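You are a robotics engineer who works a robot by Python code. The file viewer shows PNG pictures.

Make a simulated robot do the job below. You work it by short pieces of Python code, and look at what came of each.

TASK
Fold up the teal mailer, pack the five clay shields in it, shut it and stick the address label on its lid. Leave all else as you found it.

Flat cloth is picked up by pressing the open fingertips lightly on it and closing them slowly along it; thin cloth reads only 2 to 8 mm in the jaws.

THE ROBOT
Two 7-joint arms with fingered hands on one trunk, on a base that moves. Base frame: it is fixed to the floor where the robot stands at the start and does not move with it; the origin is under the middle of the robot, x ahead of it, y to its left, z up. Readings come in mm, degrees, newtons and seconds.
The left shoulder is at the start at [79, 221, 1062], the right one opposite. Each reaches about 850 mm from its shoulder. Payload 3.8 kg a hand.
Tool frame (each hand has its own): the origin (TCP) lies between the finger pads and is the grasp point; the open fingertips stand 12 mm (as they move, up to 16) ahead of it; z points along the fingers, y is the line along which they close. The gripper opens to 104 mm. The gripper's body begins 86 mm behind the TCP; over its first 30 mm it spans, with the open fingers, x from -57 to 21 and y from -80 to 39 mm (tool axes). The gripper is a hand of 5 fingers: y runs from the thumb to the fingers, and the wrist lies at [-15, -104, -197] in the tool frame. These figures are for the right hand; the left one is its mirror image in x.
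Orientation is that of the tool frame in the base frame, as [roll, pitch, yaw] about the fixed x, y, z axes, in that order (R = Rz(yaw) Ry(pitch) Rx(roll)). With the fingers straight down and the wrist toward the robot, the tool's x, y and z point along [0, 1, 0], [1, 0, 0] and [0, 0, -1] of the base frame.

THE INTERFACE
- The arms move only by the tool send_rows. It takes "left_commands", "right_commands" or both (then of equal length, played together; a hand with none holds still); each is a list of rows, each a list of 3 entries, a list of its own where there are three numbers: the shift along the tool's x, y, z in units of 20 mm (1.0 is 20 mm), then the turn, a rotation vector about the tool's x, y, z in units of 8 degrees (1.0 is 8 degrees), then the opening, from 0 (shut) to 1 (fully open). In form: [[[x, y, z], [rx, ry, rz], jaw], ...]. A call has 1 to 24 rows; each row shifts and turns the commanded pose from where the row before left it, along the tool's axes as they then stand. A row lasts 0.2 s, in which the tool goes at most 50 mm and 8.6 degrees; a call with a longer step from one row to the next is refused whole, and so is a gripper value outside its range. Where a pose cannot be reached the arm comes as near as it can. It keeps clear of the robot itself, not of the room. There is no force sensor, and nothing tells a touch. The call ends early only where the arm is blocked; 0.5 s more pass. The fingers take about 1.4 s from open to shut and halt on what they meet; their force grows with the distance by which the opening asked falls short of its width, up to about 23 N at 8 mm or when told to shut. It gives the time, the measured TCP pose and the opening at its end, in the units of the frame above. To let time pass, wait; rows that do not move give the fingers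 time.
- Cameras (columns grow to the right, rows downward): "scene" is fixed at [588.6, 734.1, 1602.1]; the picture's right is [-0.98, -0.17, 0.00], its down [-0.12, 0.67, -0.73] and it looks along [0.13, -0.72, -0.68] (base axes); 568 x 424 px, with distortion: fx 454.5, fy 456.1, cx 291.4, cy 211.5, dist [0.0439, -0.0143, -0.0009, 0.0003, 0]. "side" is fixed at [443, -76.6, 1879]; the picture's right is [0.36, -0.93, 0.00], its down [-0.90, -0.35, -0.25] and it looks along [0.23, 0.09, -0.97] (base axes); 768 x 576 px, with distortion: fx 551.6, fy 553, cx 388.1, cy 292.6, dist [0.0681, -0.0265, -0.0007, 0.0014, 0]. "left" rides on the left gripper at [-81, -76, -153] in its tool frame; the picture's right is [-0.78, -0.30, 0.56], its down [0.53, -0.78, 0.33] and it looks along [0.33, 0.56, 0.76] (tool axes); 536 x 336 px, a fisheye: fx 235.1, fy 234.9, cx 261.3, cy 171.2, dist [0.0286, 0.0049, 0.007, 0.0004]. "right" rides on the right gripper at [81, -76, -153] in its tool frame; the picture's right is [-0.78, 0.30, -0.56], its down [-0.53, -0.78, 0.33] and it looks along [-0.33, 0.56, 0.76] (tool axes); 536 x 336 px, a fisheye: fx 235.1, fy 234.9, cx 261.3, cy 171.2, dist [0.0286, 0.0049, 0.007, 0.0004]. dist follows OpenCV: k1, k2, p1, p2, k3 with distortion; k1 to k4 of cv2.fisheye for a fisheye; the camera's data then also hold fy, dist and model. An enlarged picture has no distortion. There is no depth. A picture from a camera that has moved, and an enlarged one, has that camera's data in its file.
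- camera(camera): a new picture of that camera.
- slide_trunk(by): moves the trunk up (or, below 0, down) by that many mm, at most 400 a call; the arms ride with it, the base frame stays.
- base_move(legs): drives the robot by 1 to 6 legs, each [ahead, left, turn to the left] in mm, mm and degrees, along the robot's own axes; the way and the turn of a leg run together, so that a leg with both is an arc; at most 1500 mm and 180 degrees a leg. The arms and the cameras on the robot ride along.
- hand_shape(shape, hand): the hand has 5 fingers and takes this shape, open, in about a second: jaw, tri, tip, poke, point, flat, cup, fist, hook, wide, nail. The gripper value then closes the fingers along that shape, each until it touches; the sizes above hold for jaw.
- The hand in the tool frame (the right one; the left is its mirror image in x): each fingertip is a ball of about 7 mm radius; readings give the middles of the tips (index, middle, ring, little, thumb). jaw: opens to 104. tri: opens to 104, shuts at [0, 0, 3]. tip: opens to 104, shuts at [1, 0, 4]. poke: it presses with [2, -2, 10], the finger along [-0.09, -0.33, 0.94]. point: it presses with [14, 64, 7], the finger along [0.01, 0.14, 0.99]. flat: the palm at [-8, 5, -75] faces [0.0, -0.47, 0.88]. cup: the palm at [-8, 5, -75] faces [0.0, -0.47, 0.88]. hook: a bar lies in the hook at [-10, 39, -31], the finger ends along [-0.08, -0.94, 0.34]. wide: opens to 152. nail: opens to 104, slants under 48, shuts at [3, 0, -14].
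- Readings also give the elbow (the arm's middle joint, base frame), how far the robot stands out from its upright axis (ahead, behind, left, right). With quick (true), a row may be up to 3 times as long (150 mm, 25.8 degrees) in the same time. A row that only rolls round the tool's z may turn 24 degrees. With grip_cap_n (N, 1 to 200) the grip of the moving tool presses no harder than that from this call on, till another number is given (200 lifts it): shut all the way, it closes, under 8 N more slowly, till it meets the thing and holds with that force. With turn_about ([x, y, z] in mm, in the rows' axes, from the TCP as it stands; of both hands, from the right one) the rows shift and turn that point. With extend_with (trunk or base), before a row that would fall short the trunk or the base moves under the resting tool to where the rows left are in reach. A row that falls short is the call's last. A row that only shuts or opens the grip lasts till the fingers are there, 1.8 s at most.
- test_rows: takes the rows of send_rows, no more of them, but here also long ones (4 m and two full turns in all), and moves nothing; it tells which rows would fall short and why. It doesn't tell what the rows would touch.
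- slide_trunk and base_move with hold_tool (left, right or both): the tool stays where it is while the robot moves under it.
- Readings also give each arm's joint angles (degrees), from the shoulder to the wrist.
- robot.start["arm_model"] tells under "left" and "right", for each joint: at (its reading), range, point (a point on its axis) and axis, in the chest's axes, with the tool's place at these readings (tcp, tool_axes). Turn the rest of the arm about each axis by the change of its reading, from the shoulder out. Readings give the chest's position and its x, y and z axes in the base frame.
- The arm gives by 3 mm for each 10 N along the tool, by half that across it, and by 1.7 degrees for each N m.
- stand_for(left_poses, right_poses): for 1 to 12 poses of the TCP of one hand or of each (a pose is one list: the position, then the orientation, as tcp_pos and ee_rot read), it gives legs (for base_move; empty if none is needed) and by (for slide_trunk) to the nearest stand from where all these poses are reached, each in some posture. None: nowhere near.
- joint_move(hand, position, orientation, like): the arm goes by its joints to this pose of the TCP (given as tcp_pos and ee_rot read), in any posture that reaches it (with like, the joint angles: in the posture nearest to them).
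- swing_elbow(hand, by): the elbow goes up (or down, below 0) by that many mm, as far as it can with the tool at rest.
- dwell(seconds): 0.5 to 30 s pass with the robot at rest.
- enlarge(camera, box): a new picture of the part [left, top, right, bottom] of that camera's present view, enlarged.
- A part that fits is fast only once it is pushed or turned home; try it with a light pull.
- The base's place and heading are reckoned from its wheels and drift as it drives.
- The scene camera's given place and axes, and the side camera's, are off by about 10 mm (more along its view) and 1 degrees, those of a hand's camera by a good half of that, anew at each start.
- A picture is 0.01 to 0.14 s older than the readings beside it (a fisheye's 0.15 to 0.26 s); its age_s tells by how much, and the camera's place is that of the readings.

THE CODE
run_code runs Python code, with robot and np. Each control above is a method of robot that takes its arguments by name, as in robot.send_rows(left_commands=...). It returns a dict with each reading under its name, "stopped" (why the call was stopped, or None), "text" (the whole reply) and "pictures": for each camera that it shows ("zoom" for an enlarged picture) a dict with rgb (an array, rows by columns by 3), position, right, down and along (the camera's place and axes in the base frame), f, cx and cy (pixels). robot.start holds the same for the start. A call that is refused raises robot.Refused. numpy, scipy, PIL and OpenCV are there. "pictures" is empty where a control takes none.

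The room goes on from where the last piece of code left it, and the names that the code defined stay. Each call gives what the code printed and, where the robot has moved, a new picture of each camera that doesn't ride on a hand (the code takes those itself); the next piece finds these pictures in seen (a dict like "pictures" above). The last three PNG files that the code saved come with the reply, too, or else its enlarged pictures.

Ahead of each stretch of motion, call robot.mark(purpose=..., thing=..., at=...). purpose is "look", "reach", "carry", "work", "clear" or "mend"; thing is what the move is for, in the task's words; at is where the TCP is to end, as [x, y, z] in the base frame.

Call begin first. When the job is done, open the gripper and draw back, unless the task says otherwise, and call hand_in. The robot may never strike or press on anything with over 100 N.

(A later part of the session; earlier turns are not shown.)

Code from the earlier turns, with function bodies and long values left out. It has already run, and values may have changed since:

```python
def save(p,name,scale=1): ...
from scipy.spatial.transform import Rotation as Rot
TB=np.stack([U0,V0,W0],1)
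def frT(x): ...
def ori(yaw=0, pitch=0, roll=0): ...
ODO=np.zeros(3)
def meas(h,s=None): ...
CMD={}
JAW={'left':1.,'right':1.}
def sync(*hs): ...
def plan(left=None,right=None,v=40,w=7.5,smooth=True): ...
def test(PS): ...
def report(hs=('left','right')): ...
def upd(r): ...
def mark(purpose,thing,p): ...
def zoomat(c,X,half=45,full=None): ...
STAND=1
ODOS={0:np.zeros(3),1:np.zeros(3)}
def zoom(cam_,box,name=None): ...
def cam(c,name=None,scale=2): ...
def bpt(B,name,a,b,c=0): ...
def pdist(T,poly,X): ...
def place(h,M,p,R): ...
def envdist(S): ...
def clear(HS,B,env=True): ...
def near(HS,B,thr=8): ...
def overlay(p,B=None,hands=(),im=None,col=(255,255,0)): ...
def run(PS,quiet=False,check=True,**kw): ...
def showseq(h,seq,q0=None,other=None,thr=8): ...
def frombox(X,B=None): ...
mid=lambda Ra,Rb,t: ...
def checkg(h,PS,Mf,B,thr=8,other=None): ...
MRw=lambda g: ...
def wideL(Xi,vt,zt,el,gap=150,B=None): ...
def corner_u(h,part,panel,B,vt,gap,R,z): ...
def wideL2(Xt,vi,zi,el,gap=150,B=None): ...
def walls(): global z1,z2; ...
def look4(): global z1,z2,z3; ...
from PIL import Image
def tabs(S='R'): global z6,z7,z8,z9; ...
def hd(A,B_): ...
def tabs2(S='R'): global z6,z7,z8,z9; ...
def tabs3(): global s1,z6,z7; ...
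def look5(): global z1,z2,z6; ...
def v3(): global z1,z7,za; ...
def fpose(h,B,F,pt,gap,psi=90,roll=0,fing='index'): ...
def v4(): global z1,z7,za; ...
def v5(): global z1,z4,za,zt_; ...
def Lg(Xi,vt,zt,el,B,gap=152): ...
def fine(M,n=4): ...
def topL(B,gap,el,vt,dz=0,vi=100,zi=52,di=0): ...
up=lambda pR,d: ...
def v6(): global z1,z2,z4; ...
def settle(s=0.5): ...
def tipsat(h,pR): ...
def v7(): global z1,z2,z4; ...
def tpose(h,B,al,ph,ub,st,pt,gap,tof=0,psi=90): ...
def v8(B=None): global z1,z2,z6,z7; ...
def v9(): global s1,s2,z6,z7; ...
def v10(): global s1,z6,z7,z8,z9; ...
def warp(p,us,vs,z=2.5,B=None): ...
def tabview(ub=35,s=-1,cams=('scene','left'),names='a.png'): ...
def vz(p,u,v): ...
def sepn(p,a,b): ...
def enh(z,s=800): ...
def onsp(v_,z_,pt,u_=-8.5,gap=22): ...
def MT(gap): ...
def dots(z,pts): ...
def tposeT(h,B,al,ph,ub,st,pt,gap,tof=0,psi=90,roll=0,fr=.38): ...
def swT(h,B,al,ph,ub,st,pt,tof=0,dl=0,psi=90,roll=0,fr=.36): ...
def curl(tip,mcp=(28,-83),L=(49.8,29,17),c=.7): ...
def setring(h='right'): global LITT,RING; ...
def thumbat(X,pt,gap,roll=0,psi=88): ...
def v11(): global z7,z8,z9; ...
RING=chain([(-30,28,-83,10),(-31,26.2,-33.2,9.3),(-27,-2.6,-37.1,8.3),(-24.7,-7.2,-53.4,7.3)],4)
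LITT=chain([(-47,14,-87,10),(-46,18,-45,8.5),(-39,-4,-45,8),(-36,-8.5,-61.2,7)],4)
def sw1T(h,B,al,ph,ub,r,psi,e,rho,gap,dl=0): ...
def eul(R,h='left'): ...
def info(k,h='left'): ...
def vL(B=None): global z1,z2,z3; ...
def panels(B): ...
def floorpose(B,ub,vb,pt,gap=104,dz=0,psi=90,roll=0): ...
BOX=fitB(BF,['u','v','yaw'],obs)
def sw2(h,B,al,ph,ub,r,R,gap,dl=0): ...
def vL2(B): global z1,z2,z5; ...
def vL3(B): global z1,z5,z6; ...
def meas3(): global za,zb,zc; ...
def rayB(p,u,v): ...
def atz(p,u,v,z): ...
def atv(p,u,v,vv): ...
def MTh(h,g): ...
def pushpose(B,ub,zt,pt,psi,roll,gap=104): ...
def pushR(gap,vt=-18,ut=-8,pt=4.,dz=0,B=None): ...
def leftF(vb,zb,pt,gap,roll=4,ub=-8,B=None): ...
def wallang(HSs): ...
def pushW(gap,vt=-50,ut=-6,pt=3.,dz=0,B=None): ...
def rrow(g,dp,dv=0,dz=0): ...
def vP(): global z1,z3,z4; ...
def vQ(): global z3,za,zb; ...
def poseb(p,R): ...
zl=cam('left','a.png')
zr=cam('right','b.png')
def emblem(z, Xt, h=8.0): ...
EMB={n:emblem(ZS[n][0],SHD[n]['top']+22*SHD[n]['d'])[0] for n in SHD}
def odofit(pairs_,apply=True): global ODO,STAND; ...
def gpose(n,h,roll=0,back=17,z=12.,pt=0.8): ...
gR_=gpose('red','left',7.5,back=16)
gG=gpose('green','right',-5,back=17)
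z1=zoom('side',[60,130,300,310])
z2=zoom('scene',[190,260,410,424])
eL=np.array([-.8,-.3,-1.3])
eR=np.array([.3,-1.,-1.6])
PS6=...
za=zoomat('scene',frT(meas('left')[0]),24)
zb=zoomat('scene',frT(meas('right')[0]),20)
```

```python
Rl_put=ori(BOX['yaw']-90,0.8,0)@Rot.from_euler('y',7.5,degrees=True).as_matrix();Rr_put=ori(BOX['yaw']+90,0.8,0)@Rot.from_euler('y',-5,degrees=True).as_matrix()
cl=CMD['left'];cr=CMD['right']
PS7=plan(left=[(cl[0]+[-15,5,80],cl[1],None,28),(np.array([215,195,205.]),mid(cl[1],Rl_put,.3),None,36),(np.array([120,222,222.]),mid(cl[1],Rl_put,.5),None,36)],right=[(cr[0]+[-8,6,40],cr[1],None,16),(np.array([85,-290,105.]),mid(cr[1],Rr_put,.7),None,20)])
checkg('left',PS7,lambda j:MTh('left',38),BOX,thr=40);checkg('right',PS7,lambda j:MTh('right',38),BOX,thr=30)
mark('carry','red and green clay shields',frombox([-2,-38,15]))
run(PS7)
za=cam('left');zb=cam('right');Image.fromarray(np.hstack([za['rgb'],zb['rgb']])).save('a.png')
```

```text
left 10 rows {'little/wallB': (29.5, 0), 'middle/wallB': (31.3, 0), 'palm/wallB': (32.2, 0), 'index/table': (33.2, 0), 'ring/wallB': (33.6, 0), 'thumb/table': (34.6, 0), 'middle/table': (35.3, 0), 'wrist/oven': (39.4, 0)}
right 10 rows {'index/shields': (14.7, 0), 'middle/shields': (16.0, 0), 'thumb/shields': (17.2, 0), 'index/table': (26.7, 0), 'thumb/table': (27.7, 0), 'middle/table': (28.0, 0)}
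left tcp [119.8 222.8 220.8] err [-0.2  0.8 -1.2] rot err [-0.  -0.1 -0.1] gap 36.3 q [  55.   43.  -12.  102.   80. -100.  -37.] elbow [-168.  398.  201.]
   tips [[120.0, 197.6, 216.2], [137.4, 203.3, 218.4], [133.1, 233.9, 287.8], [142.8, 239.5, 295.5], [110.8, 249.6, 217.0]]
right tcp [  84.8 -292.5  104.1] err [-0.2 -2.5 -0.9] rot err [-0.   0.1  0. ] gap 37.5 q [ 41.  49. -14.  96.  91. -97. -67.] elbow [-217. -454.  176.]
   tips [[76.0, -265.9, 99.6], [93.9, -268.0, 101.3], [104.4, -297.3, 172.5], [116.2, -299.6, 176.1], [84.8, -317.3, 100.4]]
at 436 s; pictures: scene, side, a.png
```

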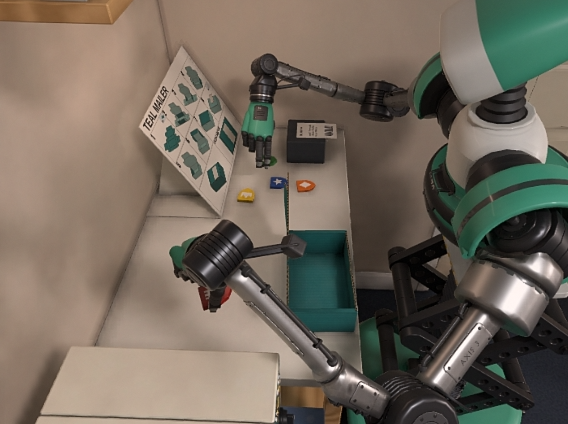

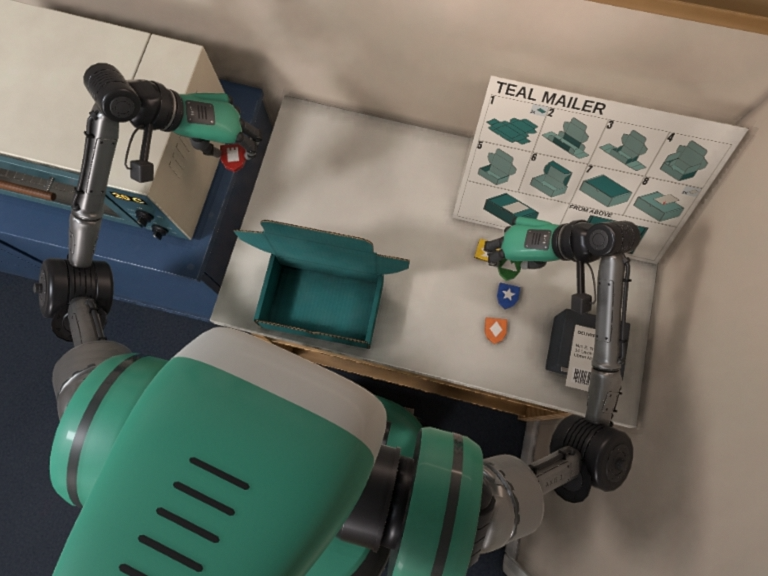

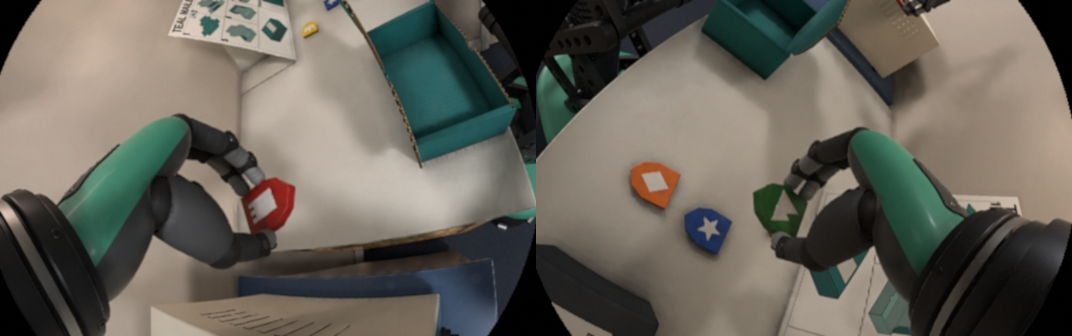

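```python
r=upd(robot.base_move(legs=[[-105,28,0]]));settle();sync()
def odofit2(pairs_):
    global ODO,STAND
    d=[]
    for c,n in pairs_:
        z=zoomat(c,frT(np.r_[EMB[n],8]),34);e,ar=emblem(z,EMB[n]);print(c,n,np.round(e-EMB[n],1),round(ar));d.append(e-EMB[n])
    return np.array(d)
d=odofit2([('right','orange'),('right','yellow'),('left','yellow')])
zl=zoomat('left',frT(frombox([0,30,60])),90);Image.fromarray(overlay(zl,BOX)).resize((900,900),Image.LANCZOS).save('a.png')
zr=zoomat('right',frT(frombox([0,-80,40])),60);Image.fromarray(overlay(zr,BOX)).resize((900,900),Image.LANCZOS).save('b.png');report()
```

```text
right orange [-2.5 -1.1] 384
Traceback (most recent call last):
  File "code380", line 8, in <module>
    d=odofit2([('right','orange'),('right','yellow'),('left','yellow')])
  File "code380", line 6, in odofit2
    z=zoomat(c,frT(np.r_[EMB[n],8]),34);e,ar=emblem(z,EMB[n]);print(c,n,np.round(e-EMB[n],1),round(ar));d.append(e-EMB[n])
                                             ~~~~~~^^^^^^^^^^
  File "code374", line 7, in emblem
    lab,n=ndi.label(em);em=lab==1+np.argmax(ndi.sum(em,lab,range(1,n+1)))
                                  ~~~~~~~~~^^^^^^^^^^^^^^^^^^^^^^^^^^^^^^
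ValueError: attempt to get argmax of an empty sequence
at 439 s; pictures: scene, side, 1855_zoom.png, 1857_zoom.png
```

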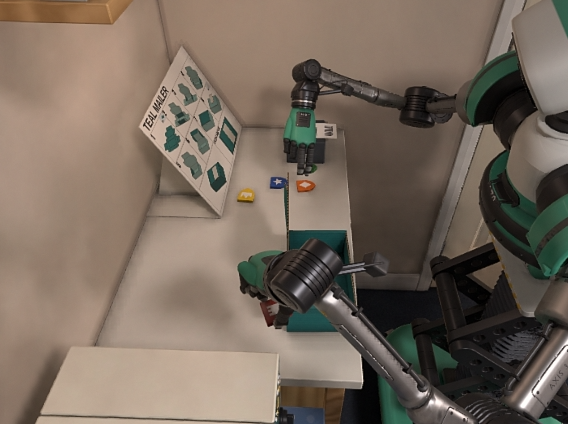

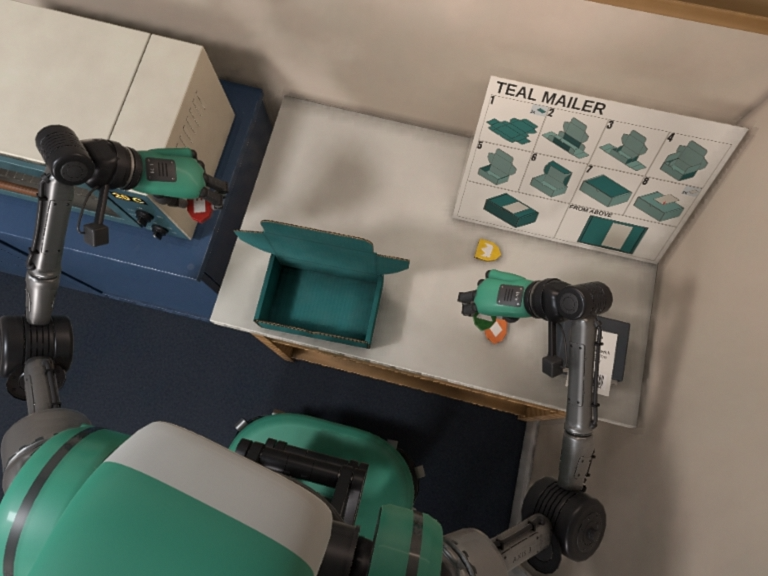

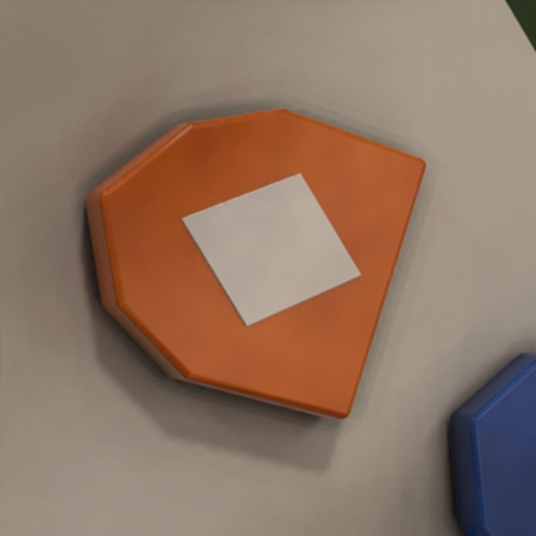

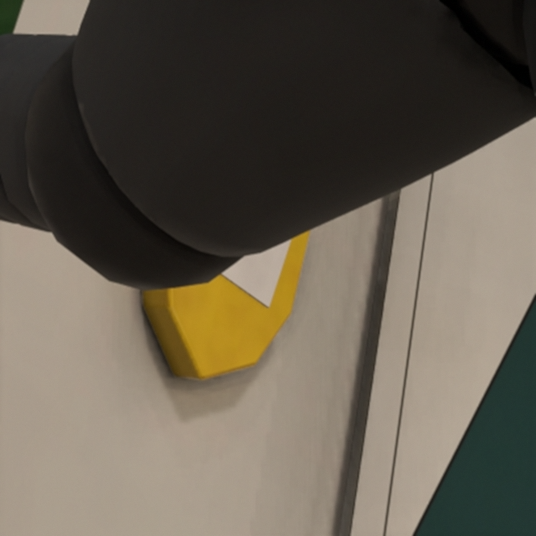

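```python
def odoshift(dT,dth=0):
    global ODO,STAND
    o=ODO.copy();o[:2]+=(TB@np.r_[dT,0])[:2];o[2]+=dth;STAND+=1;ODO=o;ODOS[STAND]=o
odoshift([2.5,1.1]);sync()
zl=zoomat('left',frT(frombox([0,30,60])),90);Image.fromarray(overlay(zl,BOX)).resize((900,900),Image.LANCZOS).save('a.png')
zr=zoomat('right',frT(frombox([0,-80,40])),60);Image.fromarray(overlay(zr,BOX)).resize((900,900),Image.LANCZOS).save('b.png');report()
z1=zoom('side',[225,200,425,350]);Image.fromarray(overlay(z1,BOX)).resize((1152,864),Image.LANCZOS).save('c.png')
```

```text
left tcp [ 18.2 250.  220. ] err [0. 0. 0.] rot err [0. 0. 0.] gap 36.3 q [  55.   43.  -12.  102.   80. -100.  -37.] elbow [-265.  427.  199.]
   tips [[18.4, 224.8, 215.3], [35.8, 230.5, 217.6], [31.6, 260.9, 287.0], [41.3, 266.5, 294.7], [9.3, 276.8, 216.2]]
right tcp [ -16.5 -264.5  104.2] err [0. 0. 0.] rot err [0. 0. 0.] gap 37.5 q [ 41.  49. -14.  96.  91. -97. -66.] elbow [-319. -427.  179.]
   tips [[-25.4, -237.9, 99.7], [-7.4, -240.0, 101.4], [3.3, -269.4, 172.5], [15.1, -271.6, 176.1], [-16.6, -289.3, 100.5]]
at 439 s; pictures: a.png, b.png, c.png
```

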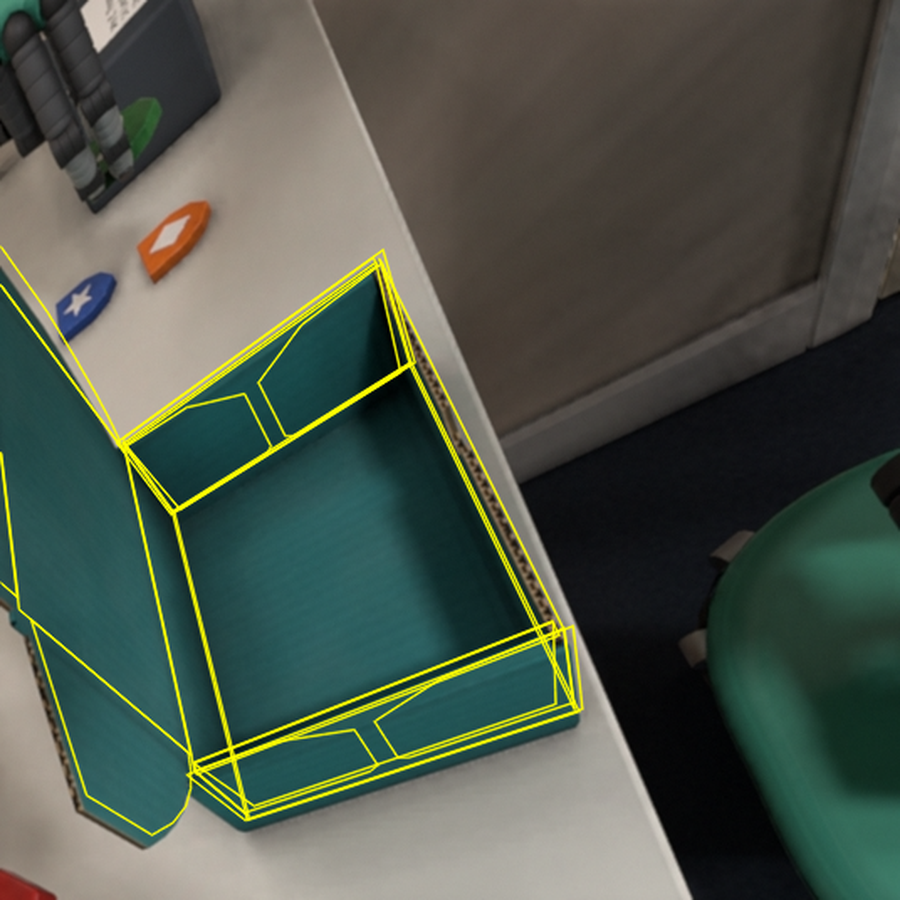

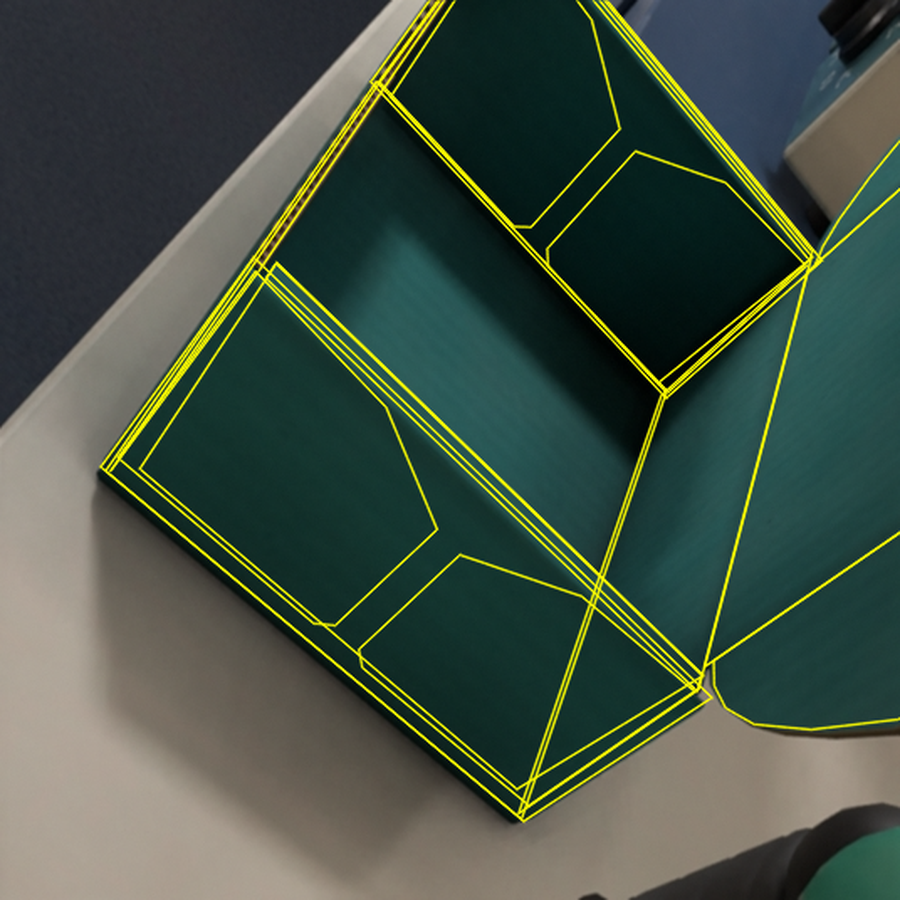

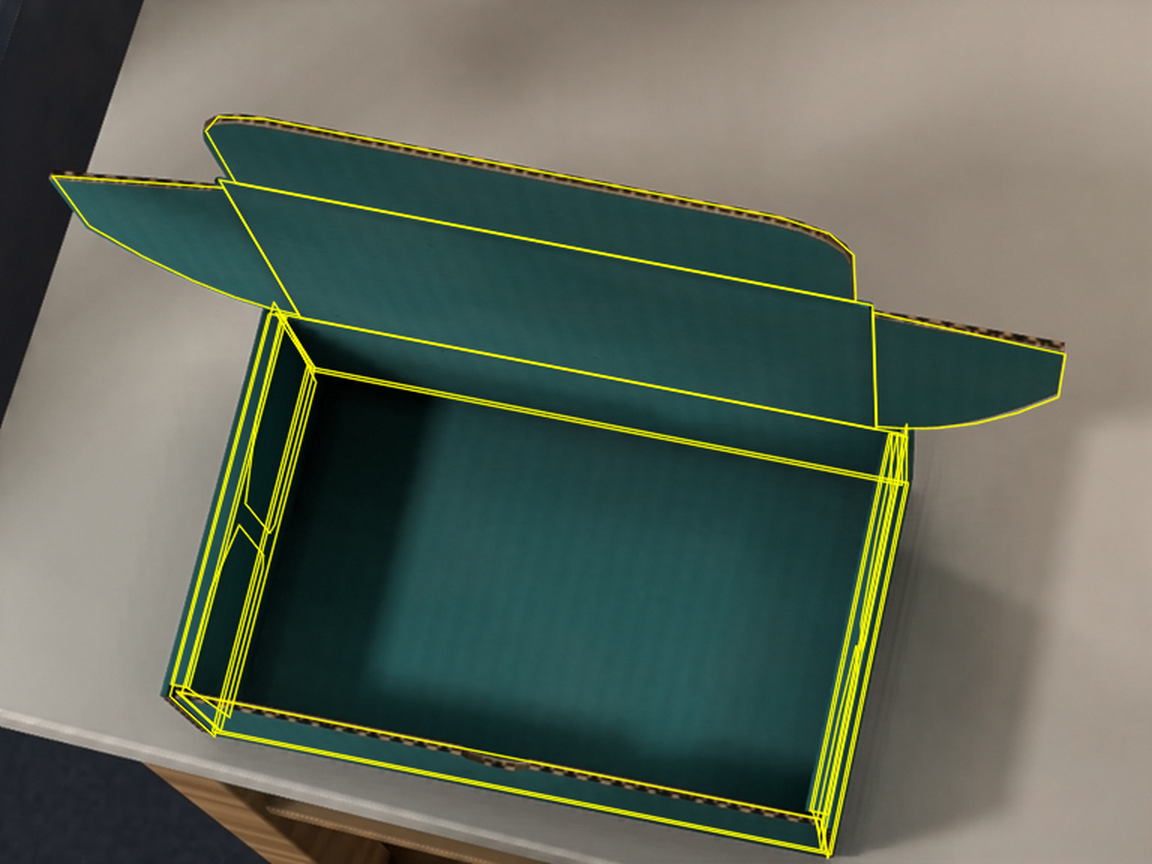

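```python
ENVD=envdist
def fb(u,v,z): return frombox([u,v,z])
ZPUT=14.3
def putkeys(h,u,v,z,R,s):
    return [(fb(u-4,v+s*150,103),R,None,38),(fb(u-2,v+s*40,101),R,None,34),(fb(u,v+s*3,76),R,None,26),(fb(u,v,z+14),R,None,24),(fb(u,v,z+3),R,None,8),(fb(u,v,z),R,None,3)]
PS8=plan(right=putkeys('right',-2,-38,ZPUT,Rr_put,-1),left=[(np.array([-45,240,205.]),mid(CMD['left'][1],Rl_put,.6),None,16),(fb(-10,170,130),Rl_put,None,16)])
def shieldpts(p,R,h):
    sx=1 if h=='right' else -1
    P_=np.array([[sx*a,b,c,1.] for a,b in[(-17,-20),(-17,20),(10,20),(10,-20),(33,0),(24,13),(24,-13)] for c in(13,)],float)
    return np.c_[p+P_[:,:3]@R.T,P_[:,3]]
def chk2(h,PS,thr=14,gap=38):
    checkg(h,PS,lambda j:MTh(h,max(gap,j*104)),BOX,thr=thr)
    print('  shield',min((min(v for k,v in clear({'s':shieldpts(p,R,h)},BOX,False).items() if k[1]!='base'),i) for i,(p,R,j) in enumerate(PS[h])))
chk2('right',PS8);chk2('left',PS8)
print(min(hd(place('right',MTh('right',38),*a[:2]),place('left',MTh('left',38),*b[:2])) for a,b in zip(PS8['right'],PS8['left'])))
mark('carry','green clay shield',PS8['right'][-1][0])
run(PS8);settle(0.5)
za=zoomat('right',frT(meas('right')[0]),42);zb=zoomat('left',frT(meas('right')[0]),30);Image.fromarray(np.hstack([np.array(enh(za,600)),np.array(enh(zb,600))])).save('a.png')
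```

```text
right 14 rows {'index/base': (0.8, 13), 'thumb/base': (1.8, 13), 'middle/base': (2.2, 13), 'index/table': (2.8, 13), 'thumb/table': (3.8, 13), 'middle/table': (4.2, 13), 'thumb/spR': (13.6, 11), 'thumb/inR': (13.6, 11)}
  shield (np.float64(14.799671788626323), 5)
left 14 rows {}
  shield (np.float64(40.45965820549469), 6)
124.21349384711615
left tcp [-75.7 208.8 130.9] err [-0.6  0.2  0.9] rot err [-0.   0.2  0.1] gap 36.3 q [ 31.  49.  -8. 120.  88. -93. -48.] elbow [-341.  451.  163.]
   tips [[-83.3, 184.9, 126.3], [-65.0, 184.9, 128.4], [-59.3, 215.2, 197.8], [-48.3, 217.5, 205.4], [-75.9, 237.1, 127.1]]
right tcp [-57.2   3.3  16. ] err [0.3 2.1 1.7] rot err [ 0.1 -0.4 -0. ] gap 36.9 q [ 42.  26. -41. 106.  66. -80. -45.] elbow [-282. -324.  115.]
   tips [[-67.1, 29.5, 11.5], [-50.1, 28.8, 13.3], [-38.0, -0.9, 84.5], [-26.2, -2.6, 88.3], [-55.2, -22.9, 12.2]]
at 442 s; pictures: scene, side, a.png
```

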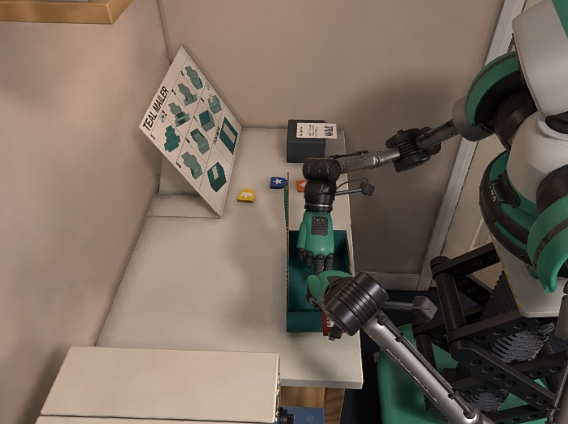

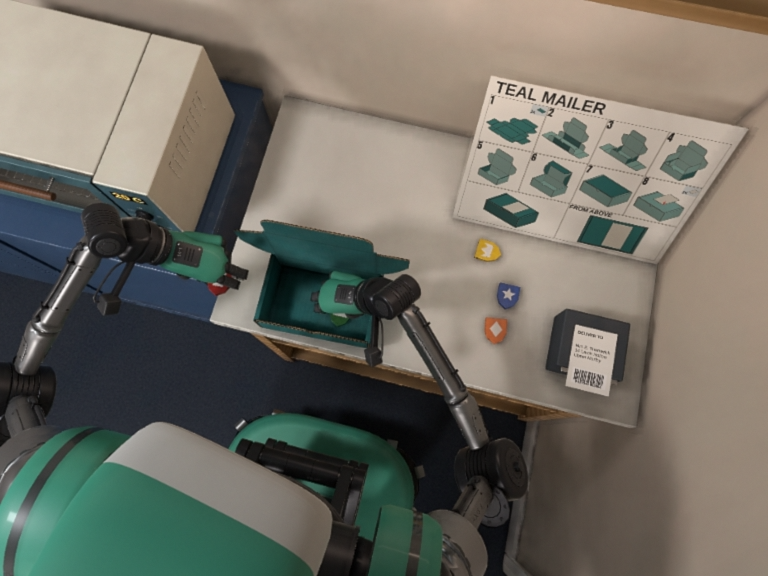

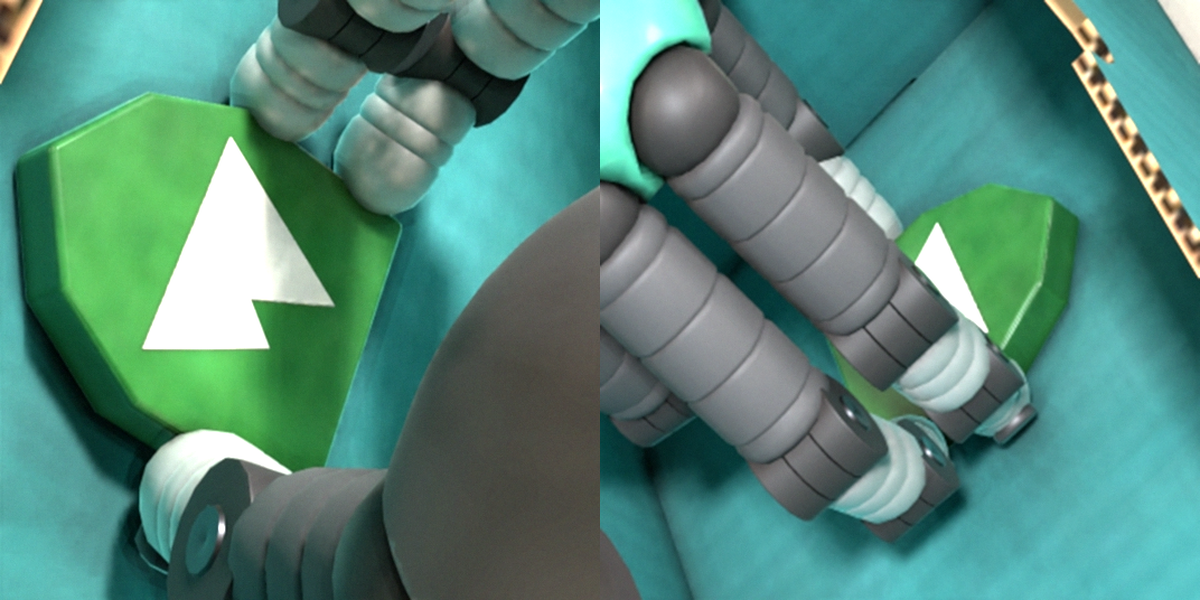

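```python
RY=lambda a:Rot.from_euler('y',a,degrees=True).as_matrix()
cr=CMD['right']
mark('clear','green clay shield',cr[0]+[0,0,40])
run({'right':[(cr[0]+[0,0,-0.8],cr[1],JAW['right']),(cr[0]+[0,0,-0.8],cr[1],53/104)]},quiet=True)
gO=gpose('orange','right',-2,back=17,z=9.8)
def outkeys(u,v,s,R): return [(fb(u,v,42),None,54/104,20),(fb(u-2,v+s*6,84),None,56/104,36),(fb(u-4,v+s*50,104),None,58/104,42),(fb(u-2,v+s*160,98),R,58/104,46)]
kr=outkeys(-2,-38,-1,mid(cr[1],gO[1],.5))+[(gO[0]+[-6,14,42],gO[1],58/104,44),(gO[0]+[0,0,10],gO[1],58/104,22),(gO[0],gO[1],58/104,6)]
kl=[(fb(-8,150,116),Rl_put,None,7)]+putkeys('left',-2,36,ZPUT,Rl_put,1)[1:]
PS9=plan(right=kr,left=kl)
chk2('right',PS9);chk2('left',PS9)
print([round(hd(place('right',MTh('right',58),*a[:2]),place('left',MTh('left',38),*b[:2]))) for a,b in zip(PS9['right'],PS9['left'])])
print(np.round([p[0] for p in PS9['right']]).tolist());test(PS9)
```

```text
right 14 rows {'thumb/shields': (-12.7, 13), 'index/table': (-1.0, 13), 'thumb/table': (-0.7, 13), 'middle/table': (-0.7, 13), 'index/shields': (1.7, 12), 'middle/shields': (3.9, 12), 'index/base': (9.3, 0), 'thumb/base': (10.1, 0), 'middle/base': (10.5, 0), 'thumb/inR': (13.3, 0), 'thumb/spR': (13.3, 0)}
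  shield (np.float64(17.167505914992066), 4)
left 14 rows {'index/base': (0.5, 13), 'thumb/base': (1.8, 13), 'index/table': (2.5, 13), 'middle/base': (2.6, 13), 'thumb/table': (3.8, 13), 'middle/table': (4.6, 13)}
  shield (np.float64(17.397634145046972), 6)
[116, 100, 80, 98, 123, 132, 147, 171, 208, 235, 247, 250, 250, 250]
[[-58.0, 1.0, 23.0], [-58.0, 1.0, 46.0], [-59.0, -4.0, 82.0], [-59.0, -37.0, 102.0], [-58.0, -80.0, 103.0], [-55.0, -126.0, 101.0], [-51.0, -170.0, 97.0], [-43.0, -217.0, 86.0], [-32.0, -261.0, 70.0], [-25.0, -289.0, 53.0], [-20.0, -300.0, 32.0], [-18.0, -304.0, 17.0], [-18.0, -304.0, 11.0], [-18.0, -304.0, 10.0]]
left 14 rows: every row is in reach
left fingertips at the last pose, as now bent (base frame): [[628.0, 128.0, 810.0], [646.0, 131.0, 812.0], [648.0, 162.0, 882.0], [658.0, 165.0, 890.0], [629.0, 181.0, 812.0]]
right 14 rows: every row is in reach
right fingertips at the last pose, as now bent (base frame): [[704.0, -184.0, 806.0], [722.0, -183.0, 806.0], [746.0, -219.0, 866.0], [758.0, -217.0, 873.0], [731.0, -252.0, 806.0]]
at 444 s; pictures: scene, side
```

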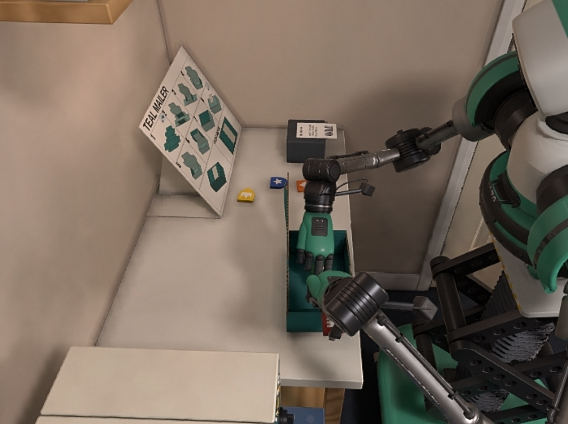

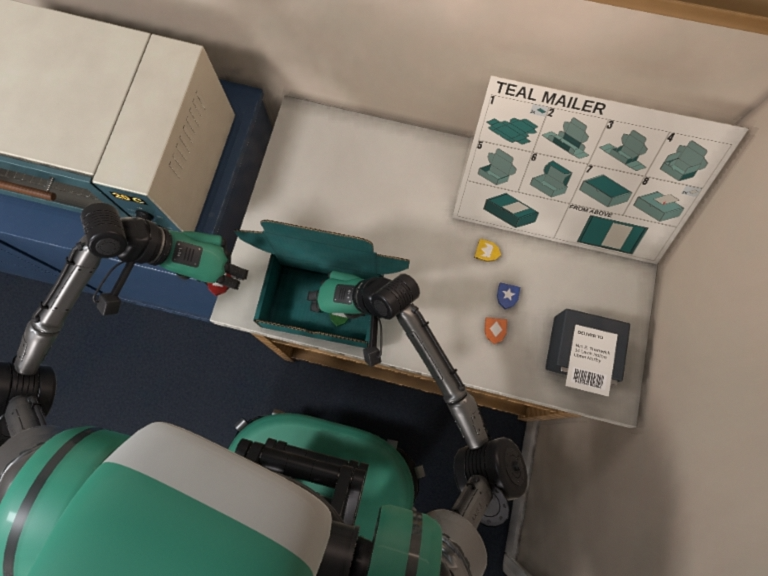

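```python
PS9['right']=[(p+np.array([0,1.5,0])*min(1,max(0,(i-7)/3)),R,j) for i,(p,R,j) in enumerate(PS9['right'])]
mark('carry','red clay shield (left), orange clay shield (right reaches)',PS9['left'][-1][0])
run(PS9);settle(0.5)
za=zoomat('right',frT(meas('right')[0]),46);zb=zoomat('left',frT(meas('left')[0]),46);Image.fromarray(np.hstack([np.array(enh(zb,600)),np.array(enh(za,600))])).save('a.png')
```

```text
left tcp [-63.1  72.8  17.5] err [-2.1 -2.3  3.2] rot err [-0.4 -0.3  0.1] gap 35.3 q [ 33.  34. -33. 114.  66. -78. -44.] elbow [-321.  386.  115.]
   tips [[-70.2, 50.1, 12.1], [-53.1, 51.9, 16.7], [-47.4, 78.9, 86.7], [-36.3, 82.0, 92.2], [-62.5, 101.7, 14.1]]
right tcp [ -20.2 -300.9   11.7] err [-2.   1.3  1.9] rot err [-0.1 -0.4 -0.3] gap 58.2 q [ 38.  47. -18.  83.  89. -97. -85.] elbow [-324. -418.  167.]
   tips [[-32.8, -265.9, 7.2], [-14.7, -263.0, 8.1], [2.7, -305.9, 68.5], [13.1, -306.8, 74.1], [-16.9, -338.3, 7.7]]
at 448 s; pictures: scene, side, a.png
```

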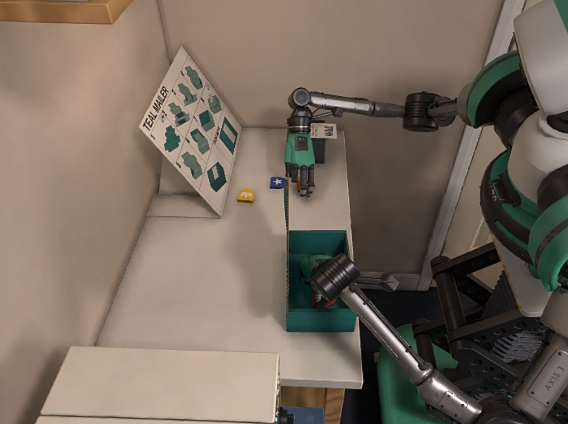

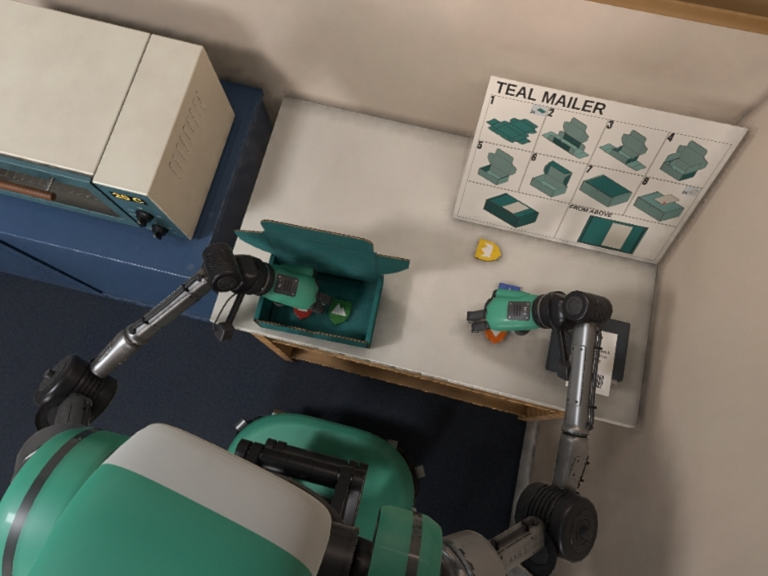

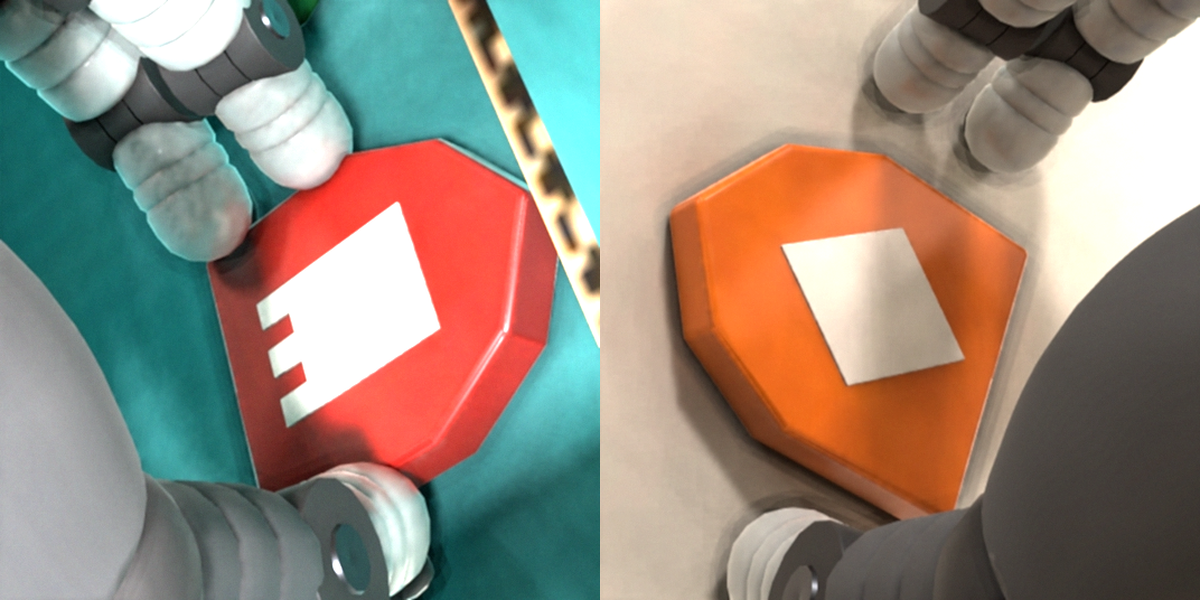

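```python
def Bw(B,wl,wr,lam,f=None):
    o=dict(B,wingL=wl,wingR=wr,lid=lam-(B['back']-90))
    if f is not None: o['tuck']=f
    return o
def twotip(h,Xt,Xi,zd,Mf,lo=0,hi=150):
    mx=np.array([-1,1,1]) if h=='left' else np.ones(3);D=np.linalg.norm(Xi-Xt)
    for it in range(16):
        g=(lo+hi)/2;M=Mf(g);a=M['thumb'][-1,:3]*mx;b=M['index'][-1,:3]*mx
        if np.linalg.norm(b-a)>D: hi=g
        else: lo=g
    def fr(e,z):
        e=e/np.linalg.norm(e);z=z-e*(z@e);z/=np.linalg.norm(z);return np.c_[np.cross(e,z),e,z]
    R=fr(Xi-Xt,np.array(zd,float))@fr(b-a,np.array([0,0,1.])).T
    return Xt-R@a,R,fine(M,2),g
MWg=lambda g:MRw(g/152)
def wingkey(h,B,w,lam,s,t,ut=-45,zd=(0.15,0.8,-0.58),dz=0,f=55):
    S=h[0].upper();sg=1 if h=='left' else -1;Bx=Bw(B,w,w,lam,f)
    Xi=bpt(Bx,'wing'+S,133.5+s,sg*(97.5+t),-8.6);Xt=frombox([ut,sg*105.2,78+dz],B)
    Qb=panels(B)['base'][0][:3,:3]
    p,R,M,g=twotip(h,Xt,Xi,Qb@np.array([zd[0],-sg*zd[1],zd[2]]),MWg)
    return p,R,M,Bx,g
def wangle(h,HS,B,lam):
    S=h[0].upper();A=np.vstack([HS[k] for k in('index','middle','ring','little')])
    for w in np.arange(-10,130,1.):
        T_,poly=panels(Bw(B,w,w,lam))['wing'+S];d=pdist(T_,poly,A[:,:3])-A[:,3];Y=(A[:,:3]-T_[:3,3])@T_[:3,:3]
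        if d.min()>0 and Y[d.argmin(),2]<0: i=d.argmin();return w,round(Y[i,0]-133.5),round(abs(Y[i,1])-97.5),['i','m','r','l'][np.searchsorted(np.cumsum([len(HS[k]) for k in('index','middle','ring','little')]),i,side='right')]
WK=[(-4,0,64,44),(20,0,64,44),(45,0,68,42),(70,0,76,38),(94,0,84,34),(94,15,86,33),(94,30,88,32),(94,42,90,31),(94,52,92,30)]
for h in('left','right'):
    seq=[wingkey(h,BOX,*a) for a in WK]
    for k,a in zip(seq,WK): print(a,round(k[4]),wangle(h,place(h,k[2],k[0],k[1]),BOX,a[1]),np.round(k[1][:,2],2),np.round(k[1][:,1],2))
    showseq(h,seq,thr=6)
```

```text
(-4, 0, 64, 44) 123 (np.float64(16.0), 78, 64, 'i') [ 0.5 -0.7 -0.5] [0.9 0.3 0.4]
(20, 0, 64, 44) 107 (np.float64(27.0), 73, 61, 'i') [ 0.5 -0.7 -0.5] [0.8 0.4 0.4]
(45, 0, 68, 42) 93 (np.float64(45.0), 68, 42, 'i') [ 0.6 -0.7 -0.4] [0.8 0.3 0.5]
(70, 0, 76, 38) 88 (np.float64(70.0), 76, 38, 'i') [ 0.5 -0.8 -0.4] [0.8 0.2 0.6]
(94, 0, 84, 34) 91 (np.float64(94.0), 84, 34, 'i') [ 0.4 -0.8 -0.4] [0.7 0.1 0.7]
(94, 15, 86, 33) 70 (np.float64(94.0), 86, 33, 'i') [ 0.4 -0.8 -0.3] [0.7 0.1 0.7]
(94, 30, 88, 32) 48 (np.float64(94.0), 88, 32, 'i') [ 0.4 -0.8 -0.3] [0.7 0.1 0.7]
(94, 42, 90, 31) 29 (np.float64(94.0), 90, 31, 'i') [ 0.4 -0.8 -0.3] [0.7 0.1 0.7]
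(94, 52, 92, 30) 14 (np.float64(94.0), 92, 30, 'i') [ 0.4 -0.8 -0.3] [0.8 0.1 0.6]
[-45. 163. 102.] [-19.  21.   5. 136.  45. -29.  32.] e 0 d 289 oth None {'index/wingL': -9.0, 'middle/wingL': -1.1, 'thumb/spL': 0.0, 'thumb/outL': 0.4, 'thumb/inL': 0.6, 'thumb/efL': 4.9}
[-57. 167. 104.] [-24.  22.   4. 138.  40. -20.  35.] e 0 d 281 oth None {'index/wingL': -6.2, 'thumb/spL': 0.0, 'thumb/outL': 0.4, 'thumb/inL': 0.6, 'thumb/efL': 4.9, 'middle/wingL': 5.7}
[-65. 162. 106.] [-27.  30.   2. 136.  44.  -8.  32.] e 0 d 289 oth None {'thumb/spL': 0.0, 'index/wingL': 0.3, 'thumb/outL': 0.4, 'thumb/inL': 0.6, 'thumb/efL': 4.9}
[-68. 155. 110.] [-25.  49.  -2. 132.  49.   8.  33.] e 0 d 309 oth None {'thumb/spL': 0.0, 'index/wingL': 0.3, 'thumb/outL': 0.4, 'thumb/inL': 0.6, 'thumb/efL': 4.9}
[-68. 147. 114.] [-19.  65. -10. 129.  52.  18.  35.] e 0 d 324 oth None {'thumb/spL': 0.0, 'index/wingL': 0.3, 'thumb/outL': 0.4, 'thumb/inL': 0.6, 'thumb/efL': 4.9}
[-78. 147. 110.] [-14.  71. -19. 127.  58.  30.  28.] e 0 d 333 oth None {'thumb/spL': 0.0, 'index/wingL': 0.3, 'thumb/outL': 0.4, 'thumb/inL': 0.6, 'thumb/efL': 4.9}
[-87. 147. 102.] [ -6.  75. -32. 125.  60.  38.  26.] e 0 d 341 oth None {'thumb/spL': -0.1, 'thumb/outL': -0.1, 'index/wingL': 0.3, 'thumb/inL': 0.6, 'thumb/efL': 4.8}
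[-93. 147.  95.] [ -1.  77. -39. 125.  63.  41.  24.] e 0 d 341 oth None {'thumb/outL': -1.7, 'thumb/spL': -1.7, 'index/wingL': 0.3, 'thumb/inL': 0.6, 'thumb/efL': 3.4, 'thumb/front': 5.0}
[-97. 147.  89.] [  1.  80. -43. 128.  74.  40.  19.] e 0 d 326 oth None {'thumb/outL': -2.9, 'thumb/spL': -2.9, 'index/wingL': 0.3, 'thumb/inL': 0.4, 'thumb/front': 1.4, 'thumb/efL': 1.9, 'thumb/wingL': 3.5}
(-4, 0, 64, 44) 123 (np.float64(16.0), 78, 64, 'i') [ 0.4  0.8 -0.5] [ 0.9 -0.2  0.4]
(20, 0, 64, 44) 107 (np.float64(27.0), 73, 61, 'i') [ 0.5  0.8 -0.5] [ 0.9 -0.3  0.4]
(45, 0, 68, 42) 93 (np.float64(45.0), 68, 42, 'i') [ 0.5  0.8 -0.4] [ 0.8 -0.3  0.5]
(70, 0, 76, 38) 88 (np.float64(70.0), 76, 38, 'i') [ 0.4  0.8 -0.4] [ 0.8 -0.1  0.6]
(94, 0, 84, 34) 91 (np.float64(94.0), 84, 34, 'i') [ 0.3  0.9 -0.4] [0.8 0.  0.7]
(94, 15, 86, 33) 70 (np.float64(94.0), 86, 33, 'i') [ 0.4  0.9 -0.3] [ 0.7 -0.   0.7]
(94, 30, 88, 32) 48 (np.float64(94.0), 88, 32, 'i') [ 0.4  0.9 -0.3] [ 0.7 -0.   0.7]
(94, 42, 90, 31) 29 (np.float64(94.0), 90, 31, 'i') [ 0.4  0.9 -0.3] [ 0.7 -0.   0.7]
(94, 52, 92, 30) 14 (np.float64(94.0), 92, 30, 'i') [ 0.3  0.9 -0.3] [ 0.8 -0.1  0.6]
[-34. -83. 102.] [-10.  21.  -5. 133.  39. -31.  36.] e 0 d 305 oth None {'index/wingR': -9.0, 'middle/wingR': -1.1, 'thumb/spR': 0.0, 'thumb/outR': 0.4, 'thumb/inR': 0.6, 'thumb/efR': 4.9}
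[-45. -87. 104.] [-15.  24.  -6. 134.  31. -23.  42.] e 0 d 297 oth None {'index/wingR': -6.2, 'thumb/spR': 0.0, 'thumb/outR': 0.4, 'thumb/inR': 0.6, 'thumb/efR': 4.9, 'middle/wingR': 5.7}
[-53. -84. 106.] [-16.  30.  -8. 133.  32. -11.  41.] e 0 d 304 oth None {'thumb/spR': 0.0, 'index/wingR': 0.3, 'thumb/outR': 0.4, 'thumb/inR': 0.6, 'thumb/efR': 4.9}
[-58. -77. 110.] [-11.  45. -15. 129.  39.   3.  41.] e 0 d 323 oth None {'thumb/spR': 0.0, 'index/wingR': 0.3, 'thumb/outR': 0.4, 'thumb/inR': 0.6, 'thumb/efR': 4.9}
[-58. -69. 114.] [  1.  59. -26. 126.  41.  11.  43.] e 0 d 338 oth None {'thumb/spR': 0.0, 'index/wingR': 0.3, 'thumb/outR': 0.4, 'thumb/inR': 0.6, 'thumb/efR': 4.9}
[-68. -70. 110.] [  1.  60. -29. 124.  41.  19.  40.] e 0 d 346 oth None {'thumb/spR': 0.0, 'index/wingR': 0.3, 'thumb/outR': 0.4, 'thumb/inR': 0.6, 'thumb/efR': 4.9}
[-77. -71. 102.] [  2.  61. -33. 122.  42.  25.  38.] e 0 d 353 oth None {'thumb/spR': -0.1, 'thumb/outR': -0.1, 'index/wingR': 0.3, 'thumb/inR': 0.6, 'thumb/efR': 4.8}
[-83. -71.  95.] [  1.  62. -35. 122.  45.  27.  36.] e 0 d 353 oth None {'thumb/outR': -1.7, 'thumb/spR': -1.7, 'index/wingR': 0.3, 'thumb/inR': 0.6, 'thumb/efR': 3.4, 'thumb/front': 5.0}
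[-87. -71.  89.] [ -3.  62. -32. 126.  55.  22.  29.] e 0 d 338 oth None {'thumb/outR': -2.9, 'thumb/spR': -2.9, 'index/wingR': 0.3, 'thumb/inR': 0.4, 'thumb/front': 1.4, 'thumb/efR': 1.9, 'thumb/wingR': 3.5}
at 448 s; pictures: none, as the robot has not moved
```

```python
import inspect
report()
print(JAW, CMD)
```

```text
left tcp [-62.5  73.   17.1] err [-1.6 -2.2  2.8] rot err [-0.5 -0.1  0.2] gap 35.6 q [ 33.  34. -33. 114.  66. -78. -44.] elbow [-321.  386.  115.]
   tips [[-69.6, 50.2, 11.8], [-53.2, 52.3, 16.2], [-46.7, 79.2, 86.2], [-35.5, 82.3, 91.7], [-62.4, 100.3, 13.4]]
right tcp [ -19.9 -300.9   11.5] err [-1.7  1.2  1.7] rot err [-0.1 -0.5 -0.3] gap 58.2 q [ 38.  47. -18.  83.  89. -97. -85.] elbow [-328. -422.  168.]
   tips [[-32.5, -266.0, 6.9], [-14.4, -263.1, 7.8], [2.9, -305.9, 68.3], [13.2, -306.7, 74.0], [-16.5, -338.4, 7.6]]
{'left': 0.2403846153846154, 'right': 0.5576923076923077} {'left': (array([-61. ,  75.2,  14.3]), array([[ 1. ,  0. ,  0.1],
       [ 0. , -1. , -0. ],
       [ 0.1,  0. , -1. ]])), 'right': (array([ -18.2, -302.2,    9.8]), array([[-1. , -0.1,  0. ],
       [-0.1,  1. ,  0. ],
       [-0. ,  0. , -1. ]]))}
at 448 s; pictures: none, as the robot has not moved
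```

```python
a=cam('side','a.png',1.5); b=cam('scene','b.png',2)
l=cam('left');r_=cam('right')
Image.fromarray(np.hstack([l['rgb'],r_['rgb']])).resize((1608,504),Image.LANCZOS).save('c.png')
```

```text
at 448 s; pictures: a.png, b.png, c.png
```

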